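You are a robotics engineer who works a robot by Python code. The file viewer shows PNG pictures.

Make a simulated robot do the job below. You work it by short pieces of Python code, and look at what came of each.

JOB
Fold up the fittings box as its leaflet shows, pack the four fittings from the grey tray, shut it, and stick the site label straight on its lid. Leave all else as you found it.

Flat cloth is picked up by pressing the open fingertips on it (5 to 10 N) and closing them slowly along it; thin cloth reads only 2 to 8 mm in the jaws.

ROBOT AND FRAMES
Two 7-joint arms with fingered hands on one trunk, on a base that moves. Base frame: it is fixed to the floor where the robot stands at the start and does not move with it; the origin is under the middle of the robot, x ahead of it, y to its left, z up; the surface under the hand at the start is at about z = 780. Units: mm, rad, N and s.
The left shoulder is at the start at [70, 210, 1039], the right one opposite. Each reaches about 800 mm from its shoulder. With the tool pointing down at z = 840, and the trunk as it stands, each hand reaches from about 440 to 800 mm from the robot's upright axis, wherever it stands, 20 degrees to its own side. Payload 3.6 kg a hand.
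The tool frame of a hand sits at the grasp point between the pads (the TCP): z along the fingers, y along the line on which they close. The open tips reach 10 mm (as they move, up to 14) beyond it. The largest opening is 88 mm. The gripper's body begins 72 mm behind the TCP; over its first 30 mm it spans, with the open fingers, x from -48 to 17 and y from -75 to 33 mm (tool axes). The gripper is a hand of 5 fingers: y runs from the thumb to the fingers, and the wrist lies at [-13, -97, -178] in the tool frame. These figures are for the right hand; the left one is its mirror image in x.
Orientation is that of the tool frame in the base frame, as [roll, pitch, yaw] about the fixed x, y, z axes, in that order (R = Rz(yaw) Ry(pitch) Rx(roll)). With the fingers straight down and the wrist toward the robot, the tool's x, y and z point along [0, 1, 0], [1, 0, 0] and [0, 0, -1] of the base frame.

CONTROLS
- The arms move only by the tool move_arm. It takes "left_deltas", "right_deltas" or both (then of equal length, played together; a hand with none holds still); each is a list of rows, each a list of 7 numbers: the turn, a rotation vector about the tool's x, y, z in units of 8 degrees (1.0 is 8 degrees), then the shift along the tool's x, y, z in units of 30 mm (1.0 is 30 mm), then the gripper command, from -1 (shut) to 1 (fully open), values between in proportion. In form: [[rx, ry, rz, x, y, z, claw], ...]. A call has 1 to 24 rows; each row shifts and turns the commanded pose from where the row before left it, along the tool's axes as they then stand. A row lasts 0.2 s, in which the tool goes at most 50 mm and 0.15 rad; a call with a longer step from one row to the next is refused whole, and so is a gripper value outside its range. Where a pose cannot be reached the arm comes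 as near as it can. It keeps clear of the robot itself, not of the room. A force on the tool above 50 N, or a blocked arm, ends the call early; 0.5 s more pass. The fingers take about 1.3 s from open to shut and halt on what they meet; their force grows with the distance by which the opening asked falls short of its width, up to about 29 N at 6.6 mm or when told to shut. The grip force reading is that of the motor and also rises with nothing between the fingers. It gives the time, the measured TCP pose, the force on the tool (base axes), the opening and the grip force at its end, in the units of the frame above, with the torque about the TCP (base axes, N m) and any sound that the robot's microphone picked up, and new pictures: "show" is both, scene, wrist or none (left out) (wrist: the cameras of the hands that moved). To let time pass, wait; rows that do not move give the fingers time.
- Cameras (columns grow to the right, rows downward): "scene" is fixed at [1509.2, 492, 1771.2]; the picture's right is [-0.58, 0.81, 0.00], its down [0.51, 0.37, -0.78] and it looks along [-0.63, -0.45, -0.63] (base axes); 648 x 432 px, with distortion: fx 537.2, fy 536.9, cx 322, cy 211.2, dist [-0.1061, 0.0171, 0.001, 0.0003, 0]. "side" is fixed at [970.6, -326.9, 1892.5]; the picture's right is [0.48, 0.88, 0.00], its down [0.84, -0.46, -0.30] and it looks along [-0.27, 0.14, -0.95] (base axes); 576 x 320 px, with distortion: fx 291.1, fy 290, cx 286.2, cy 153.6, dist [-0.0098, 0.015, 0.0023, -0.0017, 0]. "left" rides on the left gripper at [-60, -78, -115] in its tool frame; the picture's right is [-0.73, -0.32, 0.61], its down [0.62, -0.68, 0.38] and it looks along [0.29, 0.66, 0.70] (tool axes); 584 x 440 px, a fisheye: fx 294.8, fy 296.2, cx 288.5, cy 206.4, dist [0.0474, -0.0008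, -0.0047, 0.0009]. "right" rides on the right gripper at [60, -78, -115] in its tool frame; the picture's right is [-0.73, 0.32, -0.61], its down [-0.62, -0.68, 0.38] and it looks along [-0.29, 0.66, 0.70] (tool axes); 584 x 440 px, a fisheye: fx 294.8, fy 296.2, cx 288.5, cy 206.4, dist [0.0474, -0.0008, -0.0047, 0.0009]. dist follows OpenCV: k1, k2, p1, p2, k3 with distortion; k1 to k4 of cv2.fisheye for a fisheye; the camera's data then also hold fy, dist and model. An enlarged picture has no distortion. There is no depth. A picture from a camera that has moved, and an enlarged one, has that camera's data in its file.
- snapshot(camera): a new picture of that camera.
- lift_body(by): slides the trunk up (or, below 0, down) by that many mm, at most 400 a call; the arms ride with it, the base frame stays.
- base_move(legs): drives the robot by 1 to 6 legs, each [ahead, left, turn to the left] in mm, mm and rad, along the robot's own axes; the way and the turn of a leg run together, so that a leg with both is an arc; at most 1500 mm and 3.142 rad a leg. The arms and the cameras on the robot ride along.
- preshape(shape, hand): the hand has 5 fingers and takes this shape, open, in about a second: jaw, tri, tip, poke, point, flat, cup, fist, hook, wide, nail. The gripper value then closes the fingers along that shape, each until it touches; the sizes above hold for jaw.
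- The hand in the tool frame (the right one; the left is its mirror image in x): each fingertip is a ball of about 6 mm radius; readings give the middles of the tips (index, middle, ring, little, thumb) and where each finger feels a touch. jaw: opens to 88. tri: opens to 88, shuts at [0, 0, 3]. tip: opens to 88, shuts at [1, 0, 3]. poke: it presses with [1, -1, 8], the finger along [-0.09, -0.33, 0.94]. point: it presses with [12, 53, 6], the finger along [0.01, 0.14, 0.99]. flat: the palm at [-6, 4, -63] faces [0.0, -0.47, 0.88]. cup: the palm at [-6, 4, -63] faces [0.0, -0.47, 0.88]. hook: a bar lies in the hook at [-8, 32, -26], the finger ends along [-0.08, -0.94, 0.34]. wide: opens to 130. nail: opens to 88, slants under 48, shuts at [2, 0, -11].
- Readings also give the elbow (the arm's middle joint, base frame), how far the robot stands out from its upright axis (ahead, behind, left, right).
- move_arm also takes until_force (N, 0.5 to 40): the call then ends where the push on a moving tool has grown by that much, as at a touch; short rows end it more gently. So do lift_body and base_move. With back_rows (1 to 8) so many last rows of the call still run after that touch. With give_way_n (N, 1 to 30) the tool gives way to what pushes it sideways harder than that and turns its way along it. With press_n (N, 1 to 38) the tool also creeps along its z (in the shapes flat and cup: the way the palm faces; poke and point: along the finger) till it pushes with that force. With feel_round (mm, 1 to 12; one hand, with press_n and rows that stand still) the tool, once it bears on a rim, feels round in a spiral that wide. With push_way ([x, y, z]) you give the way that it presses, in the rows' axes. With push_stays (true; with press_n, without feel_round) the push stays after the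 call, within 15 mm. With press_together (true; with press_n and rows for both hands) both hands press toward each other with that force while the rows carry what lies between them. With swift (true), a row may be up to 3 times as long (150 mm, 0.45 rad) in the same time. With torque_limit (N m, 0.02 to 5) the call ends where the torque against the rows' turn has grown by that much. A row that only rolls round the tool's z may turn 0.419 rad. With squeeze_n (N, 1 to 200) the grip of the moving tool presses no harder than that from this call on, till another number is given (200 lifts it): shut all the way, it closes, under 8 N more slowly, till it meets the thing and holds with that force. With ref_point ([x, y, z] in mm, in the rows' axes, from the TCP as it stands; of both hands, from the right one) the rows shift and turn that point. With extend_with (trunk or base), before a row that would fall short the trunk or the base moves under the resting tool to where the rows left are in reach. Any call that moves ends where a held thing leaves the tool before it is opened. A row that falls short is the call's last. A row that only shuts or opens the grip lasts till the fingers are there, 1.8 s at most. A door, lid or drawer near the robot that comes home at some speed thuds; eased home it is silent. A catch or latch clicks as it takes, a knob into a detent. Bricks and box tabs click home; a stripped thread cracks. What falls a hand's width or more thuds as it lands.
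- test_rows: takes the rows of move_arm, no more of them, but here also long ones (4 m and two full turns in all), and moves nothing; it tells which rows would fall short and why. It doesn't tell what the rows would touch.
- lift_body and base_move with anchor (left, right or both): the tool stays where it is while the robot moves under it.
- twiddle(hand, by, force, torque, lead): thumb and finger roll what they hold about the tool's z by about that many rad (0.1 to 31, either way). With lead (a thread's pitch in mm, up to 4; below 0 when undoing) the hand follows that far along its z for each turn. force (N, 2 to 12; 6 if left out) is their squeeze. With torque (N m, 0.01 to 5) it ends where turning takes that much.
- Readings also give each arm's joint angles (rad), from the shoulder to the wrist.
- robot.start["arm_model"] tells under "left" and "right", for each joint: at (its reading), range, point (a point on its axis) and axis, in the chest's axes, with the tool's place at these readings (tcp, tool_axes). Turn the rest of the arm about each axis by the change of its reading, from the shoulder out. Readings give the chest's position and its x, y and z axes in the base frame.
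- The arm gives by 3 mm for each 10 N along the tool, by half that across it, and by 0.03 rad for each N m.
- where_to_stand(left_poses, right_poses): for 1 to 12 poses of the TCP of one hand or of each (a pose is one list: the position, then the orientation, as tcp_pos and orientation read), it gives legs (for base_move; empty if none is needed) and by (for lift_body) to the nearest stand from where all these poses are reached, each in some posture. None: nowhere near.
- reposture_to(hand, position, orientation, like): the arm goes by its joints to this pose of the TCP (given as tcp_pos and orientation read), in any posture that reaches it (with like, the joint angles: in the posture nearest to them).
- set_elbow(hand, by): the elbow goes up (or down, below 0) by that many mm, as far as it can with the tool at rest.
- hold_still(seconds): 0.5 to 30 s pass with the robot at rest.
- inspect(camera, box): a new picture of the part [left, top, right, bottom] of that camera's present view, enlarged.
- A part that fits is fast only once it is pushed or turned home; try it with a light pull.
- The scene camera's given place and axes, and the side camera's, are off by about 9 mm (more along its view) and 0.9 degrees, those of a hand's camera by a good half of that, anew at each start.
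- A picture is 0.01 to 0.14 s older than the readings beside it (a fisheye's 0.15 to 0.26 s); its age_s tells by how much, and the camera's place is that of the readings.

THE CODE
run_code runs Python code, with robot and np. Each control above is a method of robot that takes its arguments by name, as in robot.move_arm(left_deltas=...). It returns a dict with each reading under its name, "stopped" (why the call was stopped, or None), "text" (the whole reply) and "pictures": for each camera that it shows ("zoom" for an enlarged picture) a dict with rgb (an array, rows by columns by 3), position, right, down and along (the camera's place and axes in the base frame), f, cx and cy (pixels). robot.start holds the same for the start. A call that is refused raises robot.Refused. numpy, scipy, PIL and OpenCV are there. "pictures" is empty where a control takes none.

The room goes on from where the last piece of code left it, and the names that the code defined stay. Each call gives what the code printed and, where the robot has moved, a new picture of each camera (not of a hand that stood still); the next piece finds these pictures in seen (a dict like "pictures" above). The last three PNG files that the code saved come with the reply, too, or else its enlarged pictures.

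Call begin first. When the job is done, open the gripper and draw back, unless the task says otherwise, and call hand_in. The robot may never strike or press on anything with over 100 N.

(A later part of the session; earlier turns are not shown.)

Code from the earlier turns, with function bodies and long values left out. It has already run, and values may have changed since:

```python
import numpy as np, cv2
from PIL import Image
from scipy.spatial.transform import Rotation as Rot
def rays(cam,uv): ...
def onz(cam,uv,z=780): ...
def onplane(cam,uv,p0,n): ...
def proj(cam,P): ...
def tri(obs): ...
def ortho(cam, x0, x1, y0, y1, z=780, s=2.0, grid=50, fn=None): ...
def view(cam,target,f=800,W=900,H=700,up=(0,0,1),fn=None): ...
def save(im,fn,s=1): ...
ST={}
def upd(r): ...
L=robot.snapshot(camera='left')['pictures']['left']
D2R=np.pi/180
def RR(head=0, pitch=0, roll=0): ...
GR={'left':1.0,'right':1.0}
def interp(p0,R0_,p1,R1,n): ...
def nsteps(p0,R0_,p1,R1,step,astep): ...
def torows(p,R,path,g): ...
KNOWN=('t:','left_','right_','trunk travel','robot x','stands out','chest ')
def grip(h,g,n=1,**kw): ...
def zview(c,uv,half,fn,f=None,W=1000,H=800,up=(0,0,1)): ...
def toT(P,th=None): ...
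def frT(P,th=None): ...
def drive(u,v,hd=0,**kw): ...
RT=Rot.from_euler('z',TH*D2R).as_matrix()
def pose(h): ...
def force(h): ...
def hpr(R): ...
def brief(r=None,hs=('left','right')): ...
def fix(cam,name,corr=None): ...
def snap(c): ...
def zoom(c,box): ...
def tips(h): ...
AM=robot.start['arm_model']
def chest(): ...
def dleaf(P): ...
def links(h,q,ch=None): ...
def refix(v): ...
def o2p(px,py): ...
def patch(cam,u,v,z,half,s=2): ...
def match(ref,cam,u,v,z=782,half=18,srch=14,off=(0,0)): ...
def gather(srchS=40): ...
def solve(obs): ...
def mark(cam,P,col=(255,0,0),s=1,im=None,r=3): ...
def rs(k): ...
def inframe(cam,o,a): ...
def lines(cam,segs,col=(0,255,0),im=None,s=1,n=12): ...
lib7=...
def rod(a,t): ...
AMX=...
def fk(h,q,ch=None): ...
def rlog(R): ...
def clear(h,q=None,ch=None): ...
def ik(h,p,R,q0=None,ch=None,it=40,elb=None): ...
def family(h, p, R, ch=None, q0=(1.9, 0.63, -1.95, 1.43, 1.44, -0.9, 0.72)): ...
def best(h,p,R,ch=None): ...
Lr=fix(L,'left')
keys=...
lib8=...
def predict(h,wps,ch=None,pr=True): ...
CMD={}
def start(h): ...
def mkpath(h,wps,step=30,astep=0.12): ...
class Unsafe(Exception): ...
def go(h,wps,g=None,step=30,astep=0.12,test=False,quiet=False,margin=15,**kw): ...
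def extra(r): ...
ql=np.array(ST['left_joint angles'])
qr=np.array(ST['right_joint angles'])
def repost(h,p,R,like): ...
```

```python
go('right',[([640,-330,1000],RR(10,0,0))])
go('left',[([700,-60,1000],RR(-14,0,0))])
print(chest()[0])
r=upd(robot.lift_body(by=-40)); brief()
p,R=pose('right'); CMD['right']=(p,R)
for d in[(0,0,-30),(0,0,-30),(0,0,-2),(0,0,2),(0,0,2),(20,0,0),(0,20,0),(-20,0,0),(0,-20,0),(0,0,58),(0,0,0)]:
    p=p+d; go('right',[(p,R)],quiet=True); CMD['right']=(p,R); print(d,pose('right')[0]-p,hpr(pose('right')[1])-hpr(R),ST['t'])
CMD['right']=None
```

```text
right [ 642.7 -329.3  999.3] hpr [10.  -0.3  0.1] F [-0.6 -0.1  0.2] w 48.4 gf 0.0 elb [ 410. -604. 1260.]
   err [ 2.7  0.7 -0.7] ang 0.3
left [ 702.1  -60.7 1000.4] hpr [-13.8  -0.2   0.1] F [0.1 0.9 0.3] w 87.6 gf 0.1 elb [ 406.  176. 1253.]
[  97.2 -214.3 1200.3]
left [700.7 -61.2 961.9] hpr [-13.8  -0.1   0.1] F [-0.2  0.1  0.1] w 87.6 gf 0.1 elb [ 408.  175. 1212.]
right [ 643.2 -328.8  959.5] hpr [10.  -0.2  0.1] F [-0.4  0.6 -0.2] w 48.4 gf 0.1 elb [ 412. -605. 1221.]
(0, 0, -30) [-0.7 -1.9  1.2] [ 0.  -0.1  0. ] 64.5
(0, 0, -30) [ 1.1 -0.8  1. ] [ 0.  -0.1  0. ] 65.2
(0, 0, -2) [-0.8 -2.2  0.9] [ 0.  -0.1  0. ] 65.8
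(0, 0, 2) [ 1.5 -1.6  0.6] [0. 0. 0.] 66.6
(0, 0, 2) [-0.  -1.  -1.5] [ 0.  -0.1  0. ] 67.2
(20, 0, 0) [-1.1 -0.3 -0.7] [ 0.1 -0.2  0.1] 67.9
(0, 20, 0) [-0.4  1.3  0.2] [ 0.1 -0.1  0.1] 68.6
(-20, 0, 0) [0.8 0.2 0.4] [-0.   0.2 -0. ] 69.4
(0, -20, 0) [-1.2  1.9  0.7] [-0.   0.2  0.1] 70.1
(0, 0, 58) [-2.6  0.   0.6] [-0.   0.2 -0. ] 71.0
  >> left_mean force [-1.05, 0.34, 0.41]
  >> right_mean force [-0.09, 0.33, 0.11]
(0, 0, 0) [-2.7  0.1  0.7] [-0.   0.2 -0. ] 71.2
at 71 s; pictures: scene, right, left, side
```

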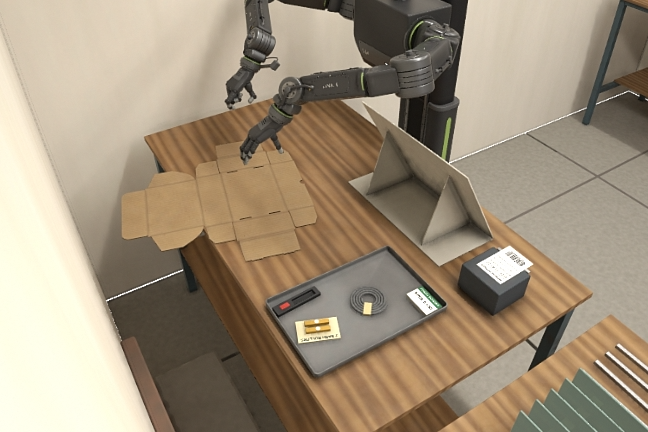

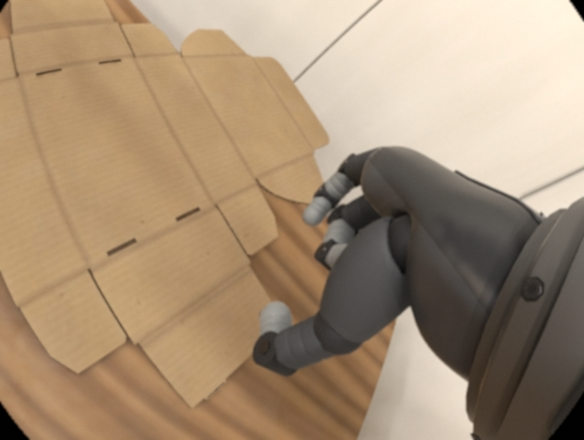

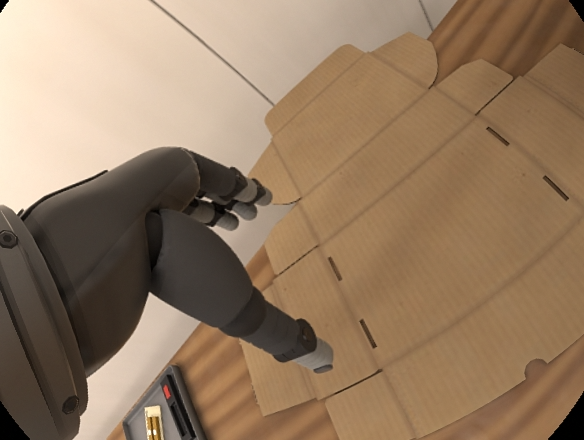

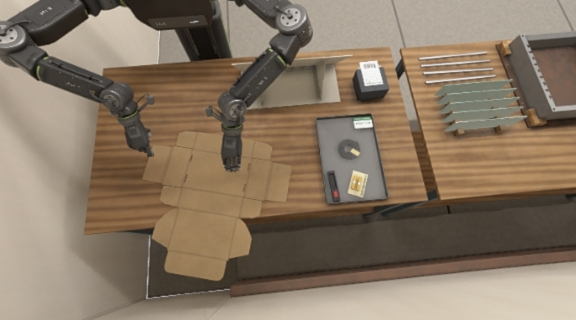

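```python
lib9=r'''
def settle(h,pe,Re,stopped,free=True):
    p,R=pose(h)
    if stopped or np.linalg.norm(p-pe)>12: CMD[h]=(p,R); return
    k=0.25 if (free and np.linalg.norm(force(h))<2.0) else 0.0
    CMD[h]=(pe+k*(p-pe),Re@Rot.from_rotvec(k*rlog(Re.T@R)).as_matrix())
def go(h,wps,g=None,step=30,astep=0.12,test=False,quiet=False,margin=15,hold=0,**kw):
    p,R=start(h)
    if test:
        predict(h,wps); rows=torows(p,R,mkpath(h,wps,step,astep),GR[h])
        if len(rows)>24: rows=torows(p,R,mkpath(h,wps,step*len(rows)/16,astep*len(rows)/16),GR[h])
        r=robot.test_rows(**{h+'_deltas':rows[:24]}); print([l for l in r['text'].split('\n') if 'fingertips' not in l]); return r
    c,e=predict(h,wps,pr=False)
    if (c<margin and c<min(clear(h).values())-2) or e>0.03: raise Unsafe(f'{h} clearance {c} err {e}')
    if g is not None: GR[h]=g
    path=mkpath(h,wps,step,astep); path+=[path[-1]]*hold; rows=torows(p,R,path,GR[h])
    for i in range(0,len(rows),24):
        r=upd(robot.move_arm(**{h+'_deltas':rows[i:i+24]},**kw))
        extra(r)
        if r['stopped']: break
    settle(h,*path[-1],r['stopped'] or 'press_n' in kw or 'give_way_n' in kw)
    if not quiet or r['stopped']:
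        brief(r,[h]); e=pose(h)[0]-path[-1][0]
        ea=np.linalg.norm(Rot.from_matrix(pose(h)[1].T@path[-1][1]).as_rotvec())/D2R
        if np.linalg.norm(e)>3.5 or ea>1.5: print('   err',e,'ang %.1f'%ea)
        if min(clear(h).values())<40: print('   clear',clear(h))
    return r
def rel(h,d,**kw): return go(h,[(start(h)[0]+np.array(d,float),None)],**kw)
def extra(r):
    for l in r['text'].split('\n'):
        if l and not l.startswith(KNOWN) and 'joints allow a turn' not in l: print('  >>',l)
    for k in r:
        if k not in robot.start and 'joints allow' not in k and 'mean force' not in k and k.startswith(('left_','right_')): print('  >>',k,r[k])
def mforce(t=0.6):
    r=upd(robot.hold_still(seconds=t)); out={}
    for h in('left','right'): out[h]=RT.T@np.array(r.get(h+'_mean force',r[h+'_force']))
    return out
def shape(h,s):
    r=upd(robot.preshape(shape=s,hand=h)); GR[h]=1.0; extra(r); return r
BOX=dict(u=709.5,v=-146,h=-14.0,z=781.0,F=0,B=0,eFL=0,eFR=0,eBL=0,eBR=0,sL=0,sR=0,iL=0,iR=0,lid=0,fL=0,fR=0,tuck=0)
def Hm(R=np.eye(3),t=(0,0,0)):
    M=np.eye(4);M[:3,:3]=R;M[:3,3]=t;return M
def hinge(pt,ax,deg):
    R=rod(np.array(ax,float),deg*D2R); pt=np.array(pt,float); return Hm(R,pt-R@pt)
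def frames(b=None):
    b=BOX if b is None else b; T={}
    T['bot']=Hm(rod([0,0,1],b['h']*D2R),[b['u'],b['v'],b['z']])
    T['F']=T['bot']@hinge([-79,0,0],[0,1,0],b['F']); T['B']=T['bot']@hinge([79,0,0],[0,-1,0],b['B'])
    T['lid']=T['B']@hinge([155.5,0,0],[0,-1,0],b['lid']); T['tuck']=T['lid']@hinge([309,0,0],[0,-1,0],b['tuck'])
    for s,n in((1,'L'),(-1,'R')):
        T['eF'+n]=T['F']@hinge([0,120*s,0],[s,0,0],b['eF'+n]); T['eB'+n]=T['B']@hinge([0,120*s,0],[s,0,0],b['eB'+n])
        T['s'+n]=T['bot']@hinge([0,122.5*s,0],[s,0,0],b['s'+n]); T['r'+n]=T['s'+n]@hinge([0,201.5*s,0],[s,0,0],b['i'+n]/2)
        T['i'+n]=T['r'+n]@hinge([0,207.5*s,0],[s,0,0],b['i'+n]/2); T['f'+n]=T['lid']@hinge([0,111.5*s,0],[s,0,0],b['f'+n])
    return T
POLY={'bot':[(-79,-122.5),(79,-122.5),(79,122.5),(-79,122.5)],'F':[(-79,-120),(-79,120),(-157.5,120),(-157.5,10),(-147,0),(-157.5,-10),(-157.5,-120)],'B':[(79,-120),(79,120),(155.5,120),(155.5,-120)],
 'lid':[(155.5,-111.5),(155.5,111.5),(309,111.5),(309,-111.5)],'tuck':[(309,-106.5),(309,106.5),(360,106.5),(374,101),(380,87),(380,-87),(374,-101),(360,-106.5)]}
for s,n in((1,'L'),(-1,'R')):
    for k,P in{'eF':[(-82,120),(-82,195.5),(-139,195.5),(-151.5,171),(-155.5,120)],'eB':[(82,120),(82,195.5),(138,195.5),(150.5,171),(154,120)],'s':[(-80,122.5),(80,122.5),(80,201.5),(-80,201.5)],'r':[(-76.5,201.5),(76.5,201.5),(76.5,207.5),(-76.5,207.5)],'i':[(-76,207.5),(76,207.5),(73.5,284.5),(-73.5,284.5)],'f':[(158,111.5),(160,122),(170,139),(194,162),(226,180),(279,180),(302,111.5)]}.items():
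        POLY[k+n]=[(a,b*s) for a,b in P]
def bp(k,a,b,z=0,box=None): return (frames(box)[k]@[a,b,z,1])[:3]
def bw(a,b,z): return bp('bot',a,b,z)
def wb(P): T=frames()['bot']; return (np.array(P)-T[:3,3])@T[:3,:3]
def RB(hd=0,p=0,r=0): return RR(BOX['h']+hd,p,r)
def boxsegs(b=None,only=None):
    T=frames(b); S=[]
    for k,P in POLY.items():
        if only and k not in only: continue
        W=[(T[k]@[a,c,0,1])[:3] for a,c in P]; S+=list(zip(W,W[1:]+W[:1]))
    for a in(-42,42):
        for c in(-116.5,116.5): S.append(((T['bot']@[a-16.5,c,0,1])[:3],(T['bot']@[a+16.5,c,0,1])[:3]))
    return S
def zat(c,P,half,cam=None):
    cam=cam or snap(c); uv=proj(cam,P)[0]; H,W=cam['rgb'].shape[:2]
    hh=half*cam['f']/np.linalg.norm(np.array(P)-cam['position']); hw=hh*(1.5 if c=='scene' else 1.8 if c=='side' else 1)
    b=[max(0,uv[0]-hw),max(0,uv[1]-hh),min(W,uv[0]+hw),min(H,uv[1]+hh)]
    if b[2]-b[0]<12 or b[3]-b[1]<12: return cam
    return zoom(c,b)
LAST={}
def look(P=None,half=190,ov=True,cams=('scene','side'),s=1.4,fn='a.png'):
    P=bw(40,0,50) if P is None else P; ims=[]
    for c in cams:
        Z=zat(c,P,half); LAST[c]=Z
        im=lines(Z,boxsegs() if ov else [],s=s); ims.append(im)
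    W=max(i.shape[1] for i in ims)
    save(np.vstack([np.pad(i,((0,0),(0,W-i.shape[1]),(0,0))) for i in ims]),fn)
'''
exec(lib9)
CMD['left']=None
go('left',[(bw(0,20,30),RB(0,0,0))])
r=rel('left',(0,0,-30),step=4,until_force=3); print(r['text']); print(tips('left'))
look()
```

```text
left [ 712.3 -128.4  812.4] hpr [-14.3   0.1  -0.1] F [ 0.4  0.6 -0.2] w 87.6 gf 0.0 elb [ 450.  104. 1128.]
   clear {'leaf': 20, 'wall': 550, 'table': 118}
predict left worst {'leaf': 2, 'wall': 550, 'table': 85} end {'leaf': 2, 'wall': 550, 'table': 85} err 0.000 q [1.42, 0.4, -2.02, 1.31, 0.86, -0.64, 1.18] elbow [ 451.   95. 1106.]
Traceback (most recent call last):
  File "code25", line 91, in <module>
    r=rel('left',(0,0,-30),step=4,until_force=3); print(r['text']); print(tips('left'))
Unsafe: left clearance 2 err 5.407695595462744e-05
at 73 s; pictures: scene, left, side
```

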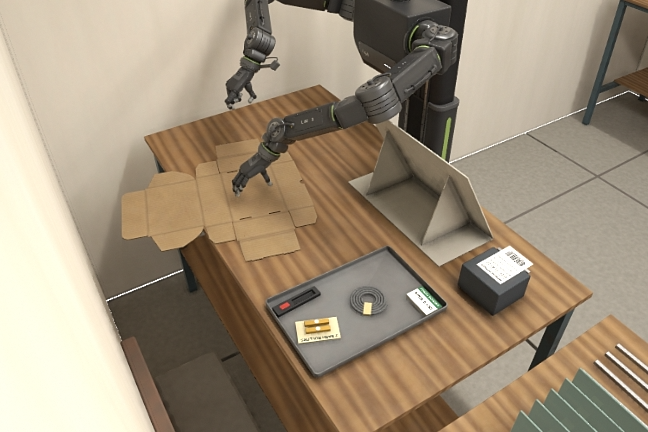

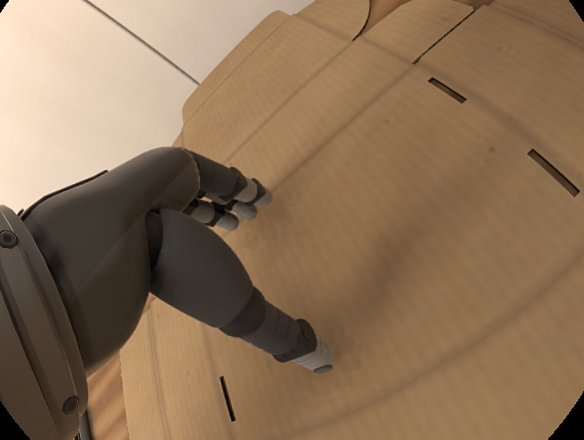

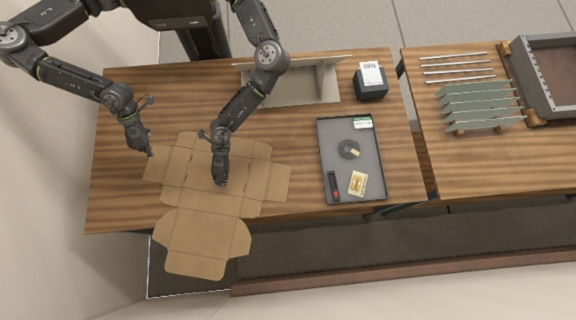

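```python
def elbow(h,by):
    r=upd(robot.set_elbow(hand=h,by=by)); extra(r); print(h,'elbow',toT(ST[h+'_elbow']).round(),ST[h+'_joint angles'],clear(h))
for q in family('left',*pose('left'),q0=ST['left_joint angles'])[::3]: print(np.round(q,2).tolist(),fk('left',q)[2][3].round(),clear('left',q))
elbow('left',55)
```

```text
[0.53, -0.34, 0.13, 1.39, -0.18, -1.27, -0.32] [ 336. -102.  926.] {'leaf': 6, 'wall': 549, 'table': 84}
[0.53, -0.13, -0.13, 1.39, 0.01, -1.29, -0.09] [342. -47. 915.] {'leaf': -45, 'wall': 549, 'table': 73}
[0.58, 0.07, -0.39, 1.39, 0.2, -1.26, 0.14] [355.   8. 921.] {'leaf': -44, 'wall': 549, 'table': 79}
[0.69, 0.25, -0.67, 1.39, 0.38, -1.2, 0.36] [373.  56. 944.] {'leaf': -45, 'wall': 549, 'table': 102}
[0.84, 0.38, -0.96, 1.39, 0.53, -1.11, 0.56] [393.  91. 978.] {'leaf': -61, 'wall': 549, 'table': 116}
[1.02, 0.47, -1.27, 1.39, 0.67, -1.0, 0.75] [ 412.  111. 1020.] {'leaf': -43, 'wall': 549, 'table': 116}
[1.22, 0.49, -1.59, 1.39, 0.78, -0.87, 0.92] [ 431.  117. 1065.] {'leaf': -34, 'wall': 549, 'table': 116}
[1.42, 0.46, -1.91, 1.39, 0.87, -0.73, 1.1] [ 446.  109. 1110.] {'leaf': 6, 'wall': 549, 'table': 116}
[1.6, 0.37, -2.21, 1.39, 0.94, -0.58, 1.3] [ 459.   88. 1154.] {'leaf': 44, 'wall': 549, 'table': 116}
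[1.74, 0.24, -2.49, 1.39, 0.96, -0.42, 1.54] [ 466.   53. 1191.] {'leaf': 74, 'wall': 549, 'table': 116}
left elbow [ 463.   62. 1182.] [1.733, 0.278, -2.433, 1.41, 0.97, -0.457, 1.471] {'leaf': 69, 'wall': 550, 'table': 119}
at 74 s; pictures: scene, side
```

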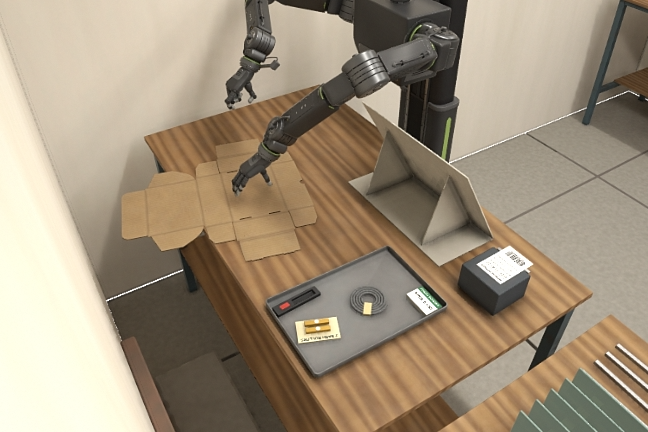

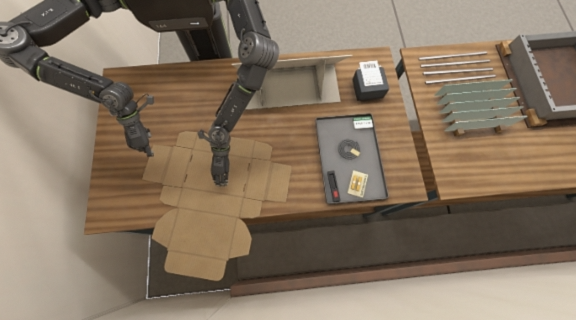

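```python
def look(P=None,half=190,ov=True,cams=('scene','side'),s=1.4,fn='a.png'):
    P=bw(40,0,50) if P is None else P; ims=[]
    for c in cams:
        Z=zat(c,P,half); LAST[c]=Z
        im=lines(Z,boxsegs() if ov else [],s=s); ims.append(im)
    W=max(i.shape[1] for i in ims)
    save(np.vstack([np.pad(i,((0,0),(0,W-i.shape[1]),(0,0))) for i in ims]),fn)
r=rel('left',(0,0,-30),step=4,until_force=3); print(r['text']); print(tips('left'))
look()
```

```text
>> stopped in row 7 (left hand): the force on the tool changed by as much as was asked; the commanded pose now lies on the row's line, as far along as the tool got
  >> left_touch [None, [6.3, 52.5, 9.7], None, None, None]
STOPPED: stopped in row 7 (left hand): the force on the tool changed by as much as was asked; the commanded pose now lies on the row's line, as far along as the tool got
left [ 714.7 -127.1  792.8] hpr [-14.4   0.3  -0.1] F [0.8 0.1 0.1] w 87.6 gf 0.0 elb [ 462.   81. 1147.]
   err [ 0.8 -0.1 11.4] ang 0.4
   clear {'leaf': 37, 'wall': 550, 'table': 96}
t: 76.0
left_tcp_pos: [604.0, -402.6, 792.8]
left_orientation: [3.137, 0.001, 0.908]
left_force: [0.8, -0.2, 0.1]
left_moment: [-0.01, -0.07, 0.03]
left_grip_width: 87.6
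left_gripper_force: 0.0
left_shape: jaw
left_fingertips: [[-5.3, 49.3, 2.5], [9.7, 50.1, 2.6], [22.2, 50.4, 0.1], [36.1, 48.7, -16.4], [-0.2, -50.2, 1.4]]
left_touch: [-, [6.3, 52.5, 9.7], -, -, -]
left_joint angles: [1.581, 0.337, -2.265, 1.349, 0.908, -0.531, 1.356]
left_elbow: [455.3, -110.7, 1146.8]
right_tcp_pos: [455.7, -558.2, 959.6]
right_orientation: [-3.139, -0.001, 1.333]
right_force: [-0.4, 0.0, -1.3]
right_moment: [0.01, -0.03, -0.02]
right_grip_width: 48.4
right_gripper_force: 0.0
right_shape: nail
right_fingertips: [[0.2, 30.5, -10.7], [-7.4, -2.7, -38.6], [-21.2, -6.0, -46.2], [-30.3, -6.5, -52.5], [0.5, -30.9, -11.3]]
right_joint angles: [1.859, 0.719, -2.004, 1.948, 1.037, -0.991, 1.288]
right_elbow: [129.8, -717.4, 1221.5]
left joints allow a turn about the tool's z of: [0.175, -1.571]
trunk travel left (down, up): [-695.0, 245.0]
robot x, y, heading: [-1.5, -236.8, -0.406]
stands out: [688.0, 267.0, 368.0, 465.0]
chest position: [4.1, -237.1, 1162.3]
chest axes: [[0.9199, -0.3922, -0.0038], [0.3922, 0.9199, 0.0005], [0.0033, -0.0019, 1.0]]
stopped in row 7 (left hand): the force on the tool changed by as much as was asked; the commanded pose now lies on the row's line, as far along as the tool got
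[[ 761.1 -144.5  790.5]
 [ 765.6 -130.2  790.4]
 [ 769.  -118.1  792.9]
 [ 770.7 -104.2  809.4]
 [ 666.  -114.9  791.2]]
at 76 s; pictures: scene, left, side, a.png
```

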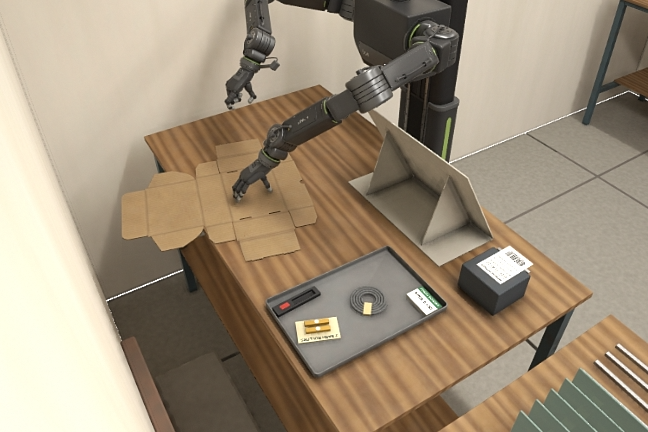

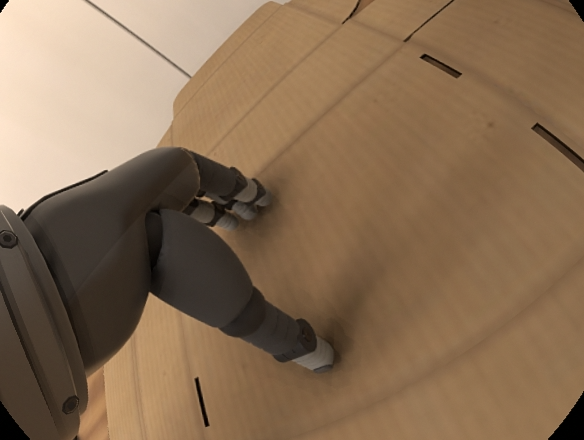

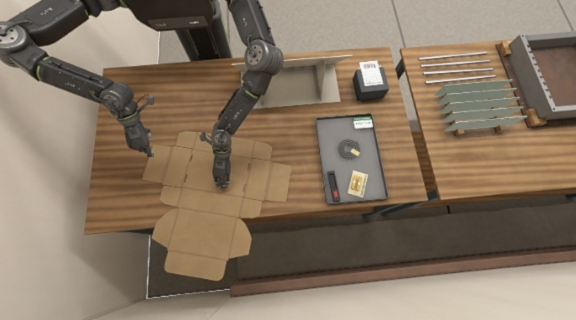

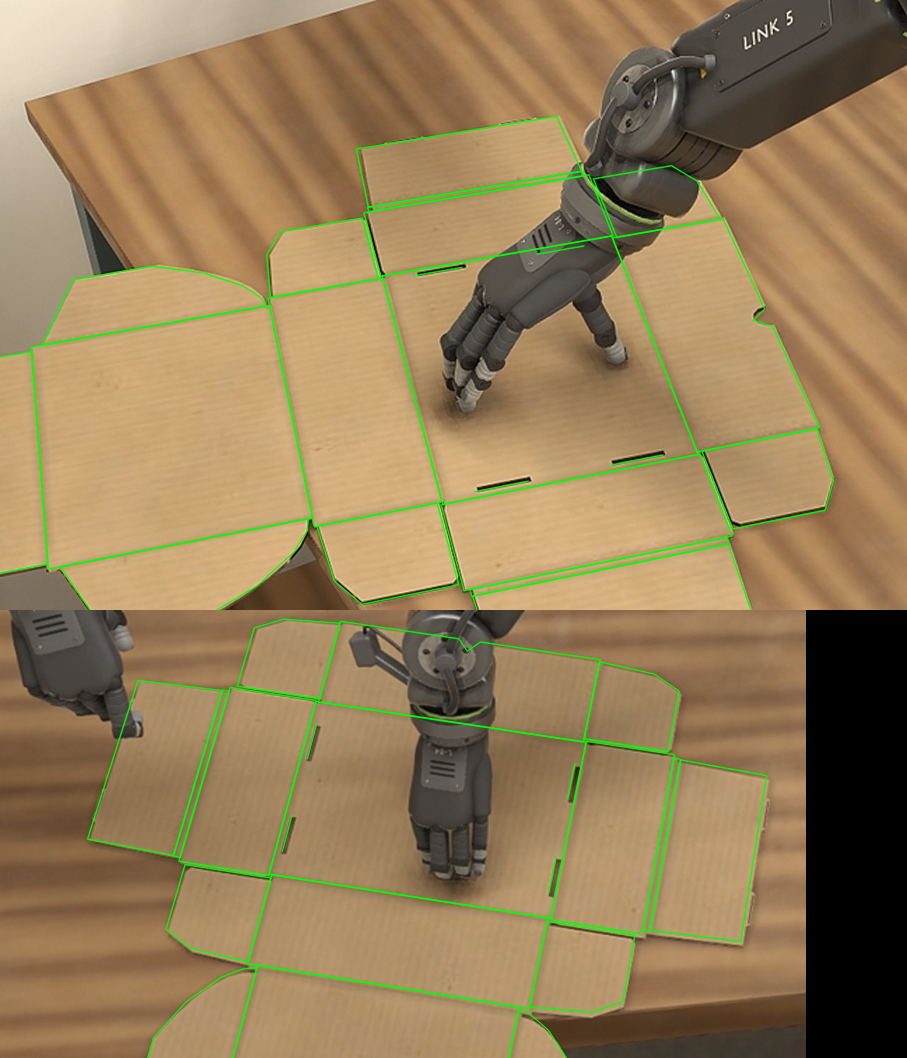

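```python
BOX['z']=782.5
rel('left',(0,0,10))
r=upd(robot.lift_body(by=45,anchor='both')); extra(r); CMD['left']=CMD['right']=None; brief(); print(clear('left'),ST['left_joint angles'],chest()[0])
elbow('left',30)
p=start('left')[0]
go('left',[([p[0],p[1],789.5],RB(0,-0.5,0))],step=5); print(mforce(),ST['left_fingertips'],clear('left'))
```

```text
left [ 714.6 -129.3  803.3] hpr [-14.4   0.1  -0.1] F [-0.9 -0.  -0.3] w 87.6 gf 0.1 elb [ 459.   85. 1149.]
left [ 714.5 -129.5  803.3] hpr [-14.5   0.   -0.1] F [0.6 0.3 0.3] w 87.6 gf 0.0 elb [ 458.   74. 1160.]
right [ 640.4 -329.3  959.6] hpr [ 9.9 -0.1  0.1] F [ 1.3 -0.8 -0.8] w 48.4 gf 0.1 elb [ 416. -601. 1241.]
{'leaf': 57, 'wall': 548, 'table': 109} [1.489, 0.321, -2.231, 1.274, 0.852, -0.517, 1.354] [  99.6 -215.8 1204.2]
left elbow [ 465.   50. 1185.] [1.564, 0.227, -2.438, 1.251, 0.838, -0.408, 1.559] {'leaf': 74, 'wall': 549, 'table': 107}
  >> left_touch [None, [8.1, 52.5, 9.5], None, None, None]
left [ 714.4 -128.9  791.2] hpr [-13.7   0.1   0.2] F [-0.7 -0.5  5.7] w 87.4 gf 0.0 elb [ 463.   53. 1172.]
{'left': array([-1. ,  0.5,  5.6]), 'right': array([ 0. , -0.5, -0.3])} [[-5.3, 49.3, 2.5], [9.7, 50.1, 2.6], [22.2, 50.4, 0.1], [36.1, 48.7, -16.4], [-0.2, -50.2, 1.4]] {'leaf': 64, 'wall': 549, 'table': 98}
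at 81 s; pictures: scene, side
```

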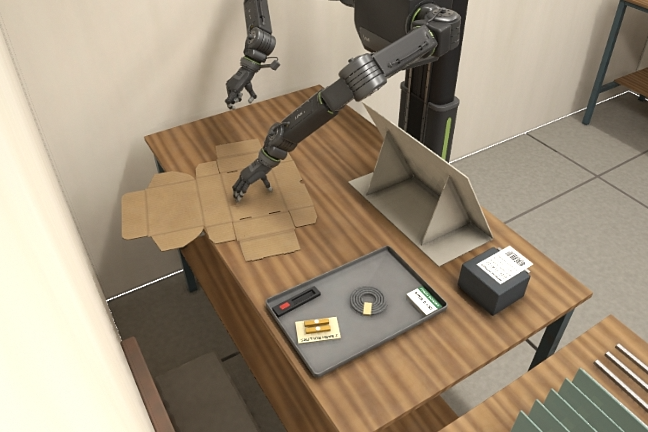

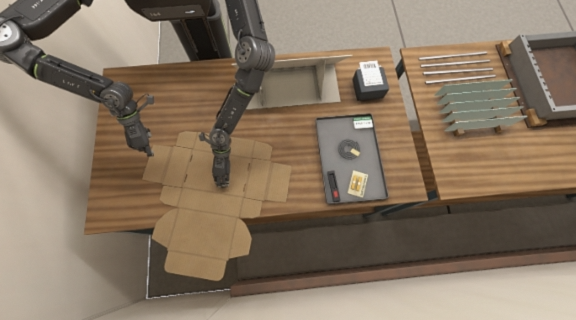

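```python
go('right',[([620,-400,960],RR(10,0,0))])
p=start('left')[0]
go('left',[([p[0],p[1],788],RB(0,1.5,0))],step=5); print(mforce())
go('left',[([p[0]-15,p[1]-35,788],RB(6,1.5,0))],step=8,astep=0.03); print(mforce())
look()
```

```text
>> left_touch [None, [7.2, 51.9, 8.7], None, None, None]
right [ 619.7 -399.3  958.9] hpr [10.   0.1  0.2] F [-0.6 -0.1  0. ] w 48.4 gf 0.1 elb [ 369. -658. 1239.]
   clear {'leaf': 321, 'wall': 22, 'table': 265}
  >> left_touch [None, [8.3, 51.4, 9.3], None, None, [-0.2, -50.6, 5.6]]
left [ 714.3 -127.6  791.1] hpr [-13.6   1.9  -0. ] F [-1.7  0.   6.6] w 88.1 gf 0.1 elb [ 460.   62. 1161.]
   err [-0.5  1.7  3.1] ang 0.6
{'left': array([-1.9,  0.4,  7.8]), 'right': array([ 0.2, -0.2,  0.2])}
  >> left_touch [None, [7.6, 53.7, 10.0], None, None, [-0.7, -51.6, 5.6]]
left [ 699.8 -160.9  790.3] hpr [-7.8  1.6  0. ] F [1.2 2.7 6.1] w 87.8 gf 0.1 elb [ 459.   52. 1146.]
   err [-0.   3.4  2.3] ang 0.3
{'left': array([0.9, 2.7, 7.4]), 'right': array([0. , 0. , 0.2])}
at 85 s; pictures: scene, right, left, side, a.png
```

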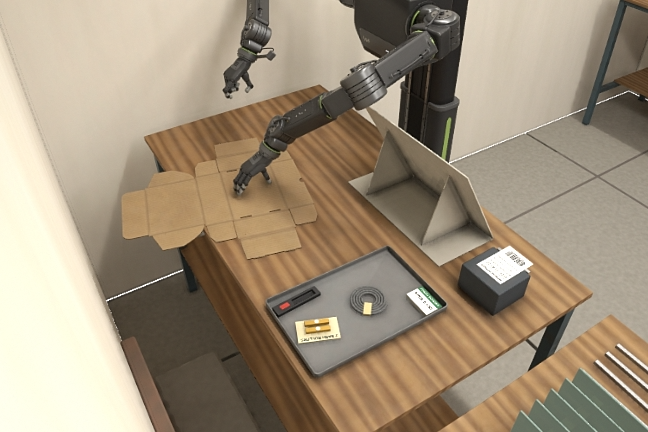

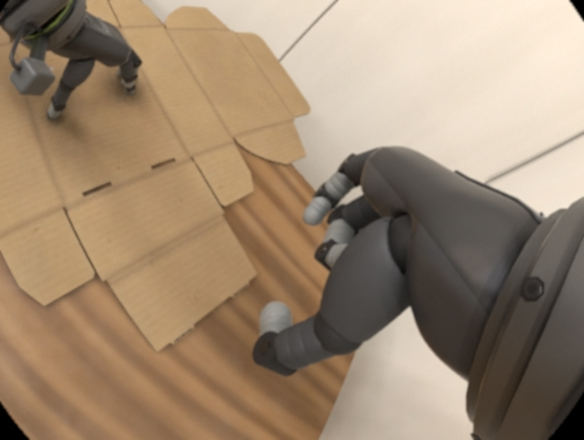

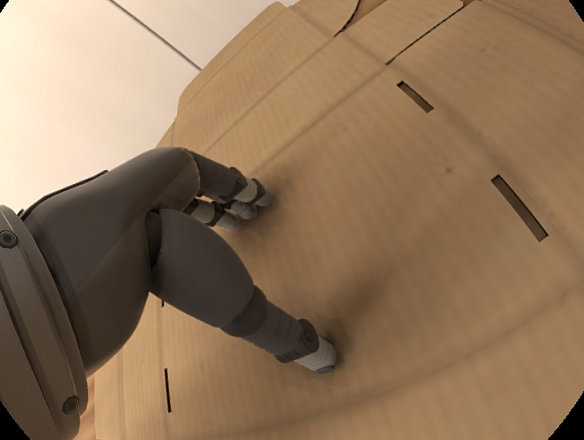

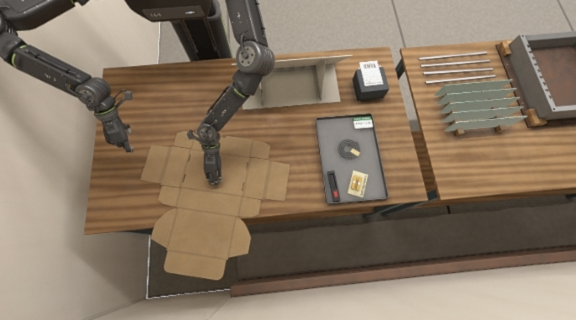

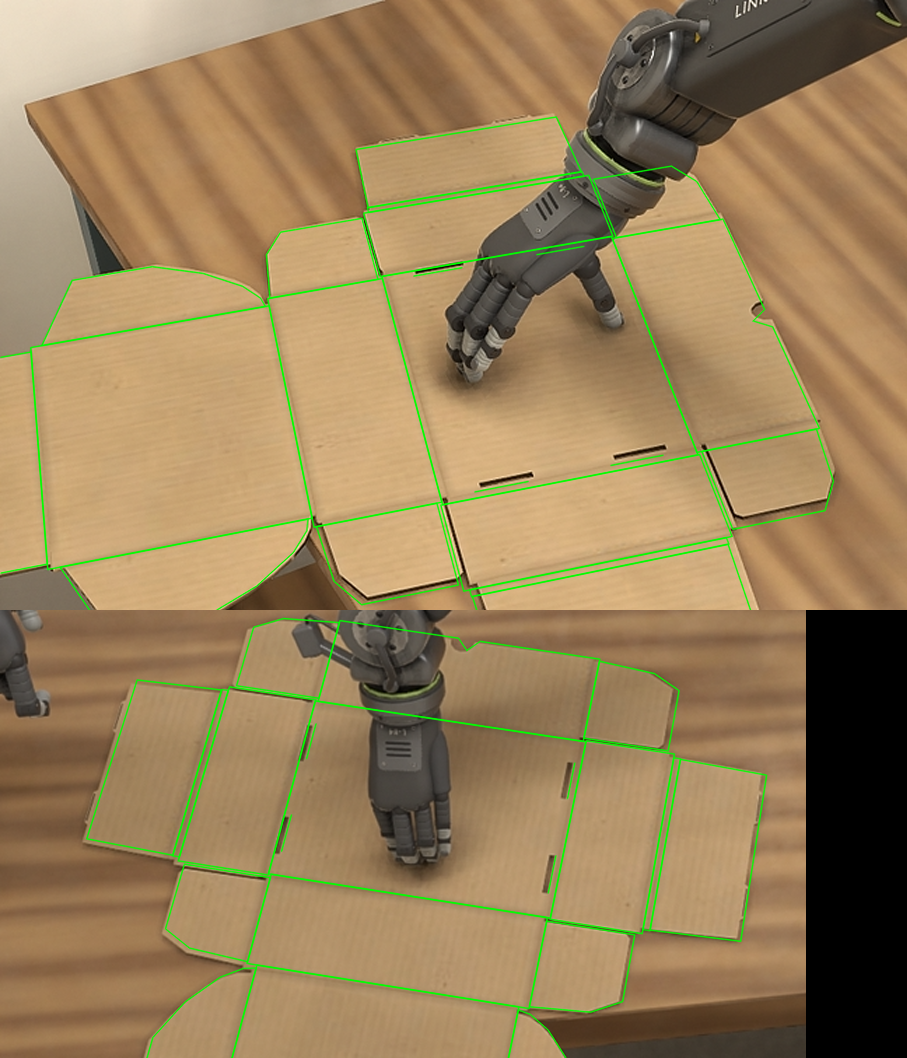

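```python
print(ST['stands out'],toT([*ST['robot x, y, heading'][:2],0]))
elbow('right',50); print(ST['stands out'])
def links(h,q,ch=None):
    p,R,pts,axs=fk(h,q,ch)
    s=1 if h=='right' else -1
    L=[]
    for a,b,r in((pts[1],pts[3],62),(pts[3],pts[5],55),(pts[5],pts[6],50),(pts[6],p+R@[-10*s,-20,-80],40),(p+R@[-10*s,-20,-80],p,25),(pts[6],p+R@[60*s,-78,-115],22)):
        for t in np.linspace(0,1,8): L.append([*(a+(b-a)*t),r])
    for k in(-1,1): L.append([*(pts[3]+k*30*axs[3]),58])
    return np.array(L)
rel('left',(0,0,70)); print(clear('left'),clear('right'))
for s in('flat','cup','poke','point','hook','tip','tri','wide'):
    shape('left',s); a=ST['left_fingertips']; save(zat('scene',pose('left')[0]+[0,0,40],110),f'sh_{s}.png')
    grip('left',-1 if s in('hook','cup','flat') else 0); print(s,a,'\n    ',ST['left_fingertips']); grip('left',1)
ims=[cv2.resize(np.array(Image.open(f'sh_{s}.png')),(432,288)) for s in('flat','cup','poke','point','hook','tip','tri','wide','wide')]
save(np.vstack([np.hstack(ims[i:i+3]) for i in(0,3,6)]),'a.png'); save(ims[0],'b.png');save(ims[2],'c.png')
```

```text
[670.0, 267.0, 342.0, 515.0] [  93.4 -217.6    0. ]
  >> left_touch [None, [8.6, 53.5, 9.6], None, None, [-1.5, -49.6, 6.6]]
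right elbow [ 381. -627. 1287.] [2.026, 0.813, -2.391, 2.032, 0.881, -0.738, 1.417] {'leaf': 322, 'wall': 43, 'table': 265}
[670.0, 267.0, 341.0, 498.0]
left [ 699.9 -163.8  857.5] hpr [-7.7  1.5 -0.1] F [-0.3  0.3 -0.9] w 81.6 gf 0.0 elb [ 462.   70. 1192.]
{'leaf': 68, 'wall': 504, 'table': 162} {'leaf': 323, 'wall': 31, 'table': 265}
flat [[-10.6, 78.2, -17.6], [8.8, 85.0, -11.3], [26.7, 77.8, -16.6], [44.5, 60.9, -27.6], [-40.9, 43.2, -37.5]] 
     [[-10.6, 78.2, -17.6], [9.0, 89.4, -16.0], [27.4, 82.0, -19.3], [44.5, 60.9, -27.6], [-32.5, 47.0, -39.6]]
cup [[-16.1, 82.5, -23.1], [8.0, 91.7, -20.2], [30.7, 83.9, -23.4], [53.0, 64.4, -32.9], [-43.0, 36.4, -30.2]] 
     [[-6.4, 11.2, -3.6], [8.3, 12.5, 1.9], [31.8, 83.6, -20.5], [39.0, 8.8, -14.8], [-44.5, 34.3, -30.2]]
poke [[-2.7, 2.1, 3.2], [8.6, -3.3, -35.7], [20.7, -5.7, -40.5], [32.6, -6.8, -46.7], [-10.6, 1.4, -32.8]] 
     [[-2.5, -0.3, 2.2], [7.2, -3.0, -40.4], [20.5, -5.9, -46.3], [31.2, -7.6, -52.7], [-5.4, -2.9, -33.7]]
point [[-12.4, 55.6, -2.0], [8.0, -6.9, -43.1], [21.2, -8.5, -46.9], [31.7, -8.7, -52.5], [-14.8, 27.4, -21.4]] 
     [[-11.6, 51.9, -0.1], [7.8, -6.4, -48.1], [20.8, -8.1, -52.7], [31.3, -7.4, -55.8], [-15.2, 26.2, -23.2]]
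hook [[-6.6, 29.0, -13.4], [8.9, 33.2, -7.0], [24.1, 27.2, -13.0], [39.9, 20.8, -24.6], [-40.7, 41.0, -34.7]] 
     [[-6.0, 3.1, -43.9], [7.7, 1.5, -42.6], [24.1, -0.4, -46.3], [37.2, -0.5, -51.4], [-39.0, 41.9, -34.9]]
tip [[0.2, 48.9, 1.5], [6.5, -2.6, -38.3], [22.1, -5.2, -42.5], [31.3, -6.5, -48.6], [-7.0, -44.3, 2.6]] 
     [[-0.1, 28.5, 3.0], [8.2, -2.3, -40.0], [21.1, -5.9, -47.8], [30.3, -6.9, -52.0], [-0.8, -29.1, 3.4]]
tri [[-6.9, 48.5, 2.7], [6.1, 45.7, 2.8], [21.1, -5.9, -47.8], [30.3, -6.9, -52.0], [0.6, -49.6, 1.3]] 
     [[-7.8, 28.5, 2.4], [7.1, 28.4, 3.4], [21.1, -5.9, -47.8], [30.4, -5.8, -52.0], [0.2, -29.4, 2.1]]
wide [[-4.4, 68.4, -7.8], [8.6, 69.8, -10.7], [23.8, 61.0, -7.6], [38.0, 56.9, -23.2], [0.4, -70.3, -12.8]] 
     [[-5.1, 39.3, 3.5], [9.3, 36.8, 3.0], [22.6, 39.2, -0.3], [36.7, 39.9, -11.7], [0.8, -39.7, 1.7]]
at 145 s; pictures: scene, left, side, a.png, b.png, c.png
```

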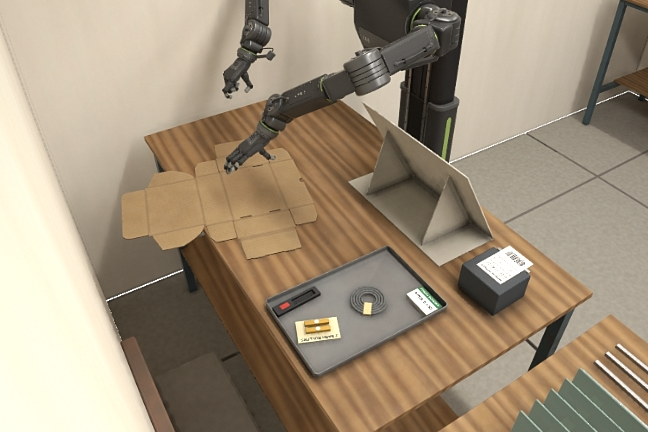

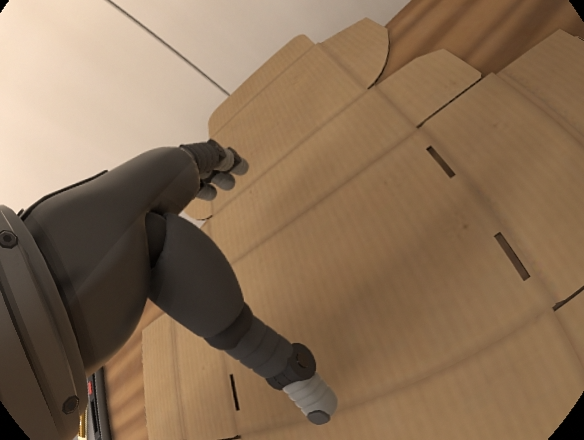

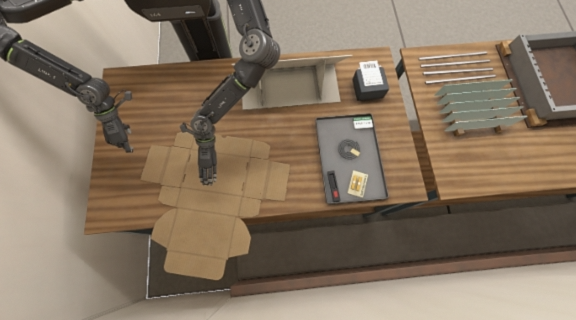

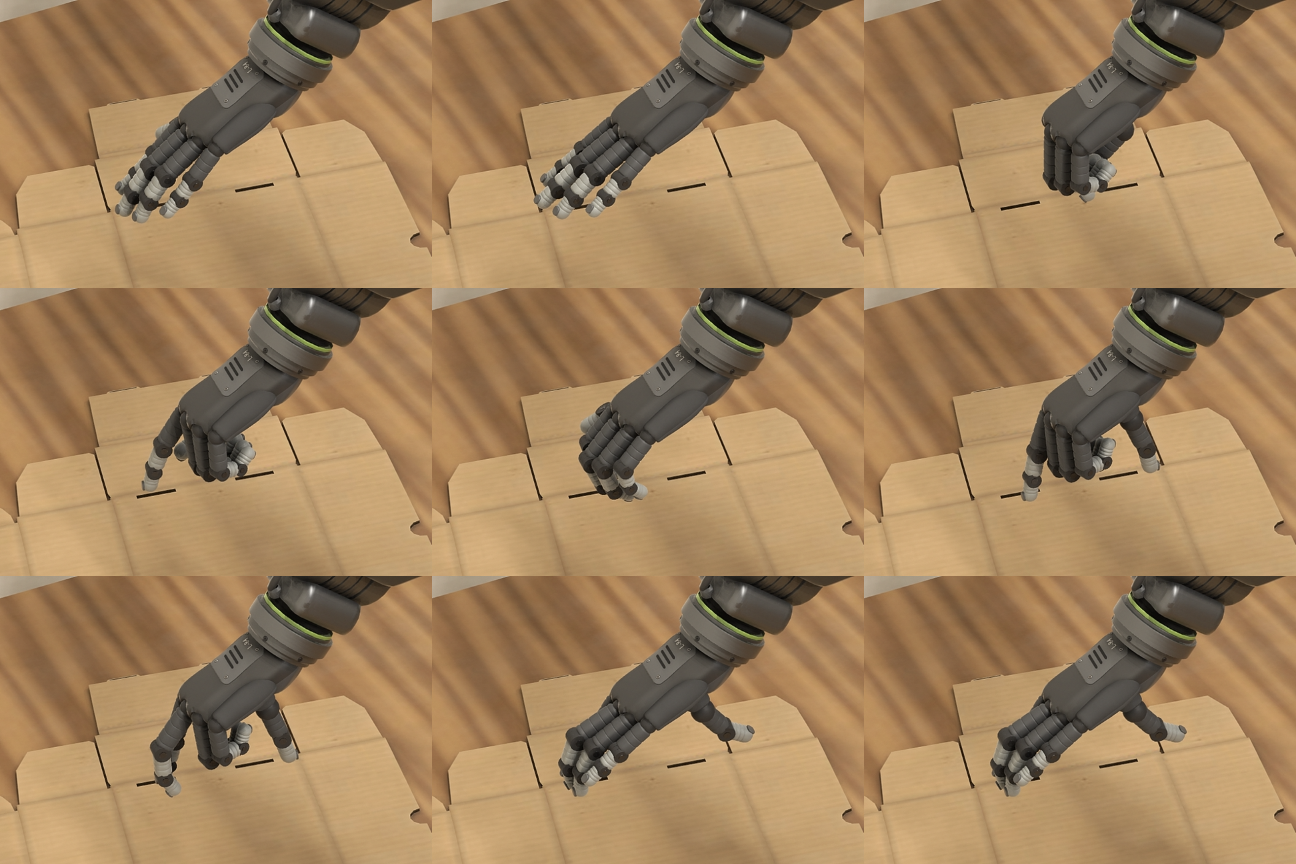

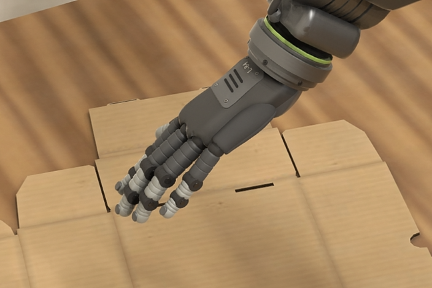

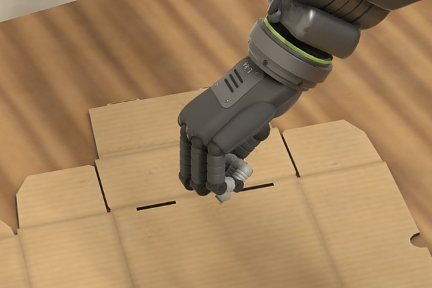

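```python
lib10=r'''
from scipy.ndimage import map_coordinates
from scipy.optimize import minimize
def slotscore(maps,u,v,h,which=range(4)):
    c,s=np.cos(h*D2R),np.sin(h*D2R); tot=0
    for cam,(x1,y1,sc,D) in maps:
        for i in which:
            a0,b0=SL[i]; a=a0+np.linspace(-13,13,9); e=a0+np.array([-22,22.])
            f=lambda a: map_coordinates(D,[(x1-(u+c*a-s*b0))*sc,(y1-(v+s*a+c*b0))*sc],order=1)
            tot+=np.minimum(f(a),0.35).mean()-0.3*np.minimum(f(e),0.35).mean()
    return tot
SL=[(42,116.5),(-42,116.5),(42,-116.5),(-42,-116.5)]
def darkmap(cam,blur=1.0):
    x0,x1,y0,y1=BOX['u']-170,BOX['u']+170,BOX['v']-190,BOX['v']+190; sc=2
    g=ortho(cam,x0,x1,y0,y1,z=BOX['z']-0.8,s=sc,grid=0).astype(np.float32)[...,0]+3
    cl=cv2.morphologyEx(g,cv2.MORPH_CLOSE,np.ones((19,19),np.uint8))
    return (x1,y1,sc,cv2.GaussianBlur(1-g/cl,(0,0),blur*sc))
def locate(cams=('scene','side'),rng=14,arng=5,which=range(4),apply=True):
    cs=[zat(c,bw(0,0,0),170) if c in('scene','side') else snap(c) if isinstance(c,str) else c for c in cams]
    maps=[(c,darkmap(c,2.0)) for c in cs]; b=(-1,None)
    for h in BOX['h']+np.arange(-arng,arng+.1,1.5 if arng>1.5 else 1):
        for du in np.arange(-rng,rng+.1,4):
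            for dv in np.arange(-rng,rng+.1,3):
                s=slotscore(maps,BOX['u']+du,BOX['v']+dv,h,which)
                if s>b[0]: b=(s,(BOX['u']+du,BOX['v']+dv,h))
    maps=[(c,darkmap(c,1.0)) for c in cs]
    def ref(m,x0):
        r=minimize(lambda x:-slotscore(m,*x,which),x0,method='Nelder-Mead',options=dict(initial_simplex=np.array(x0)+np.vstack([np.zeros(3),np.diag([2,1.5,.7])]),xatol=.05,fatol=1e-4)); return r.x,-r.fun
    x,s=ref(maps,b[1]); print('box',x,'score %.2f'%s,[(m[0]['name'],(ref([m],x)[0]-x).round(1).tolist()) for m in maps] if len(maps)>1 else '')
    if apply: BOX.update(u=x[0],v=x[1],h=x[2])
def wallgap(): 
    return toT([*ST['robot x, y, heading'][:2],0])[1]-ST['stands out'][3]+738
'''
exec(lib10)
locate()
go('left',[(bw(0,20,15),RB(0,2,0))])
r=rel('left',(0,0,-25),step=4,until_force=2); print(ST['left_fingertips'],clear('left'),wallgap())
rel('left',(0,0,-4)); print(mforce(),ST['left_fingertips'])
```

```text
box [ 707.4 -150.7  -13.1] score 2.59 [('scene', [-2.9, 0.1, -0.7]), ('side', [0.9, 1.2, -0.5])]
left [ 712.3 -129.4  795.7] hpr [-13.1   2.    0.2] F [ 0.1 -0.2 -0.7] w 128.5 gf 0.1 elb [ 452.   76. 1146.]
   clear {'leaf': 22, 'wall': 546, 'table': 99}
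predict left worst {'leaf': 5, 'wall': 545, 'table': 74} end {'leaf': 5, 'wall': 545, 'table': 74} err 0.000 q [1.33, 0.31, -2.13, 1.17, 0.68, -0.53, 1.41] elbow [ 452.   68. 1127.]
Traceback (most recent call last):
  File "code31", line 38, in <module>
    r=rel('left',(0,0,-25),step=4,until_force=2); print(ST['left_fingertips'],clear('left'),wallgap())
Unsafe: left clearance 5 err 6.209190045160946e-05
at 146 s; pictures: scene, left, side, 164_zoom.png, 166_zoom.png
```

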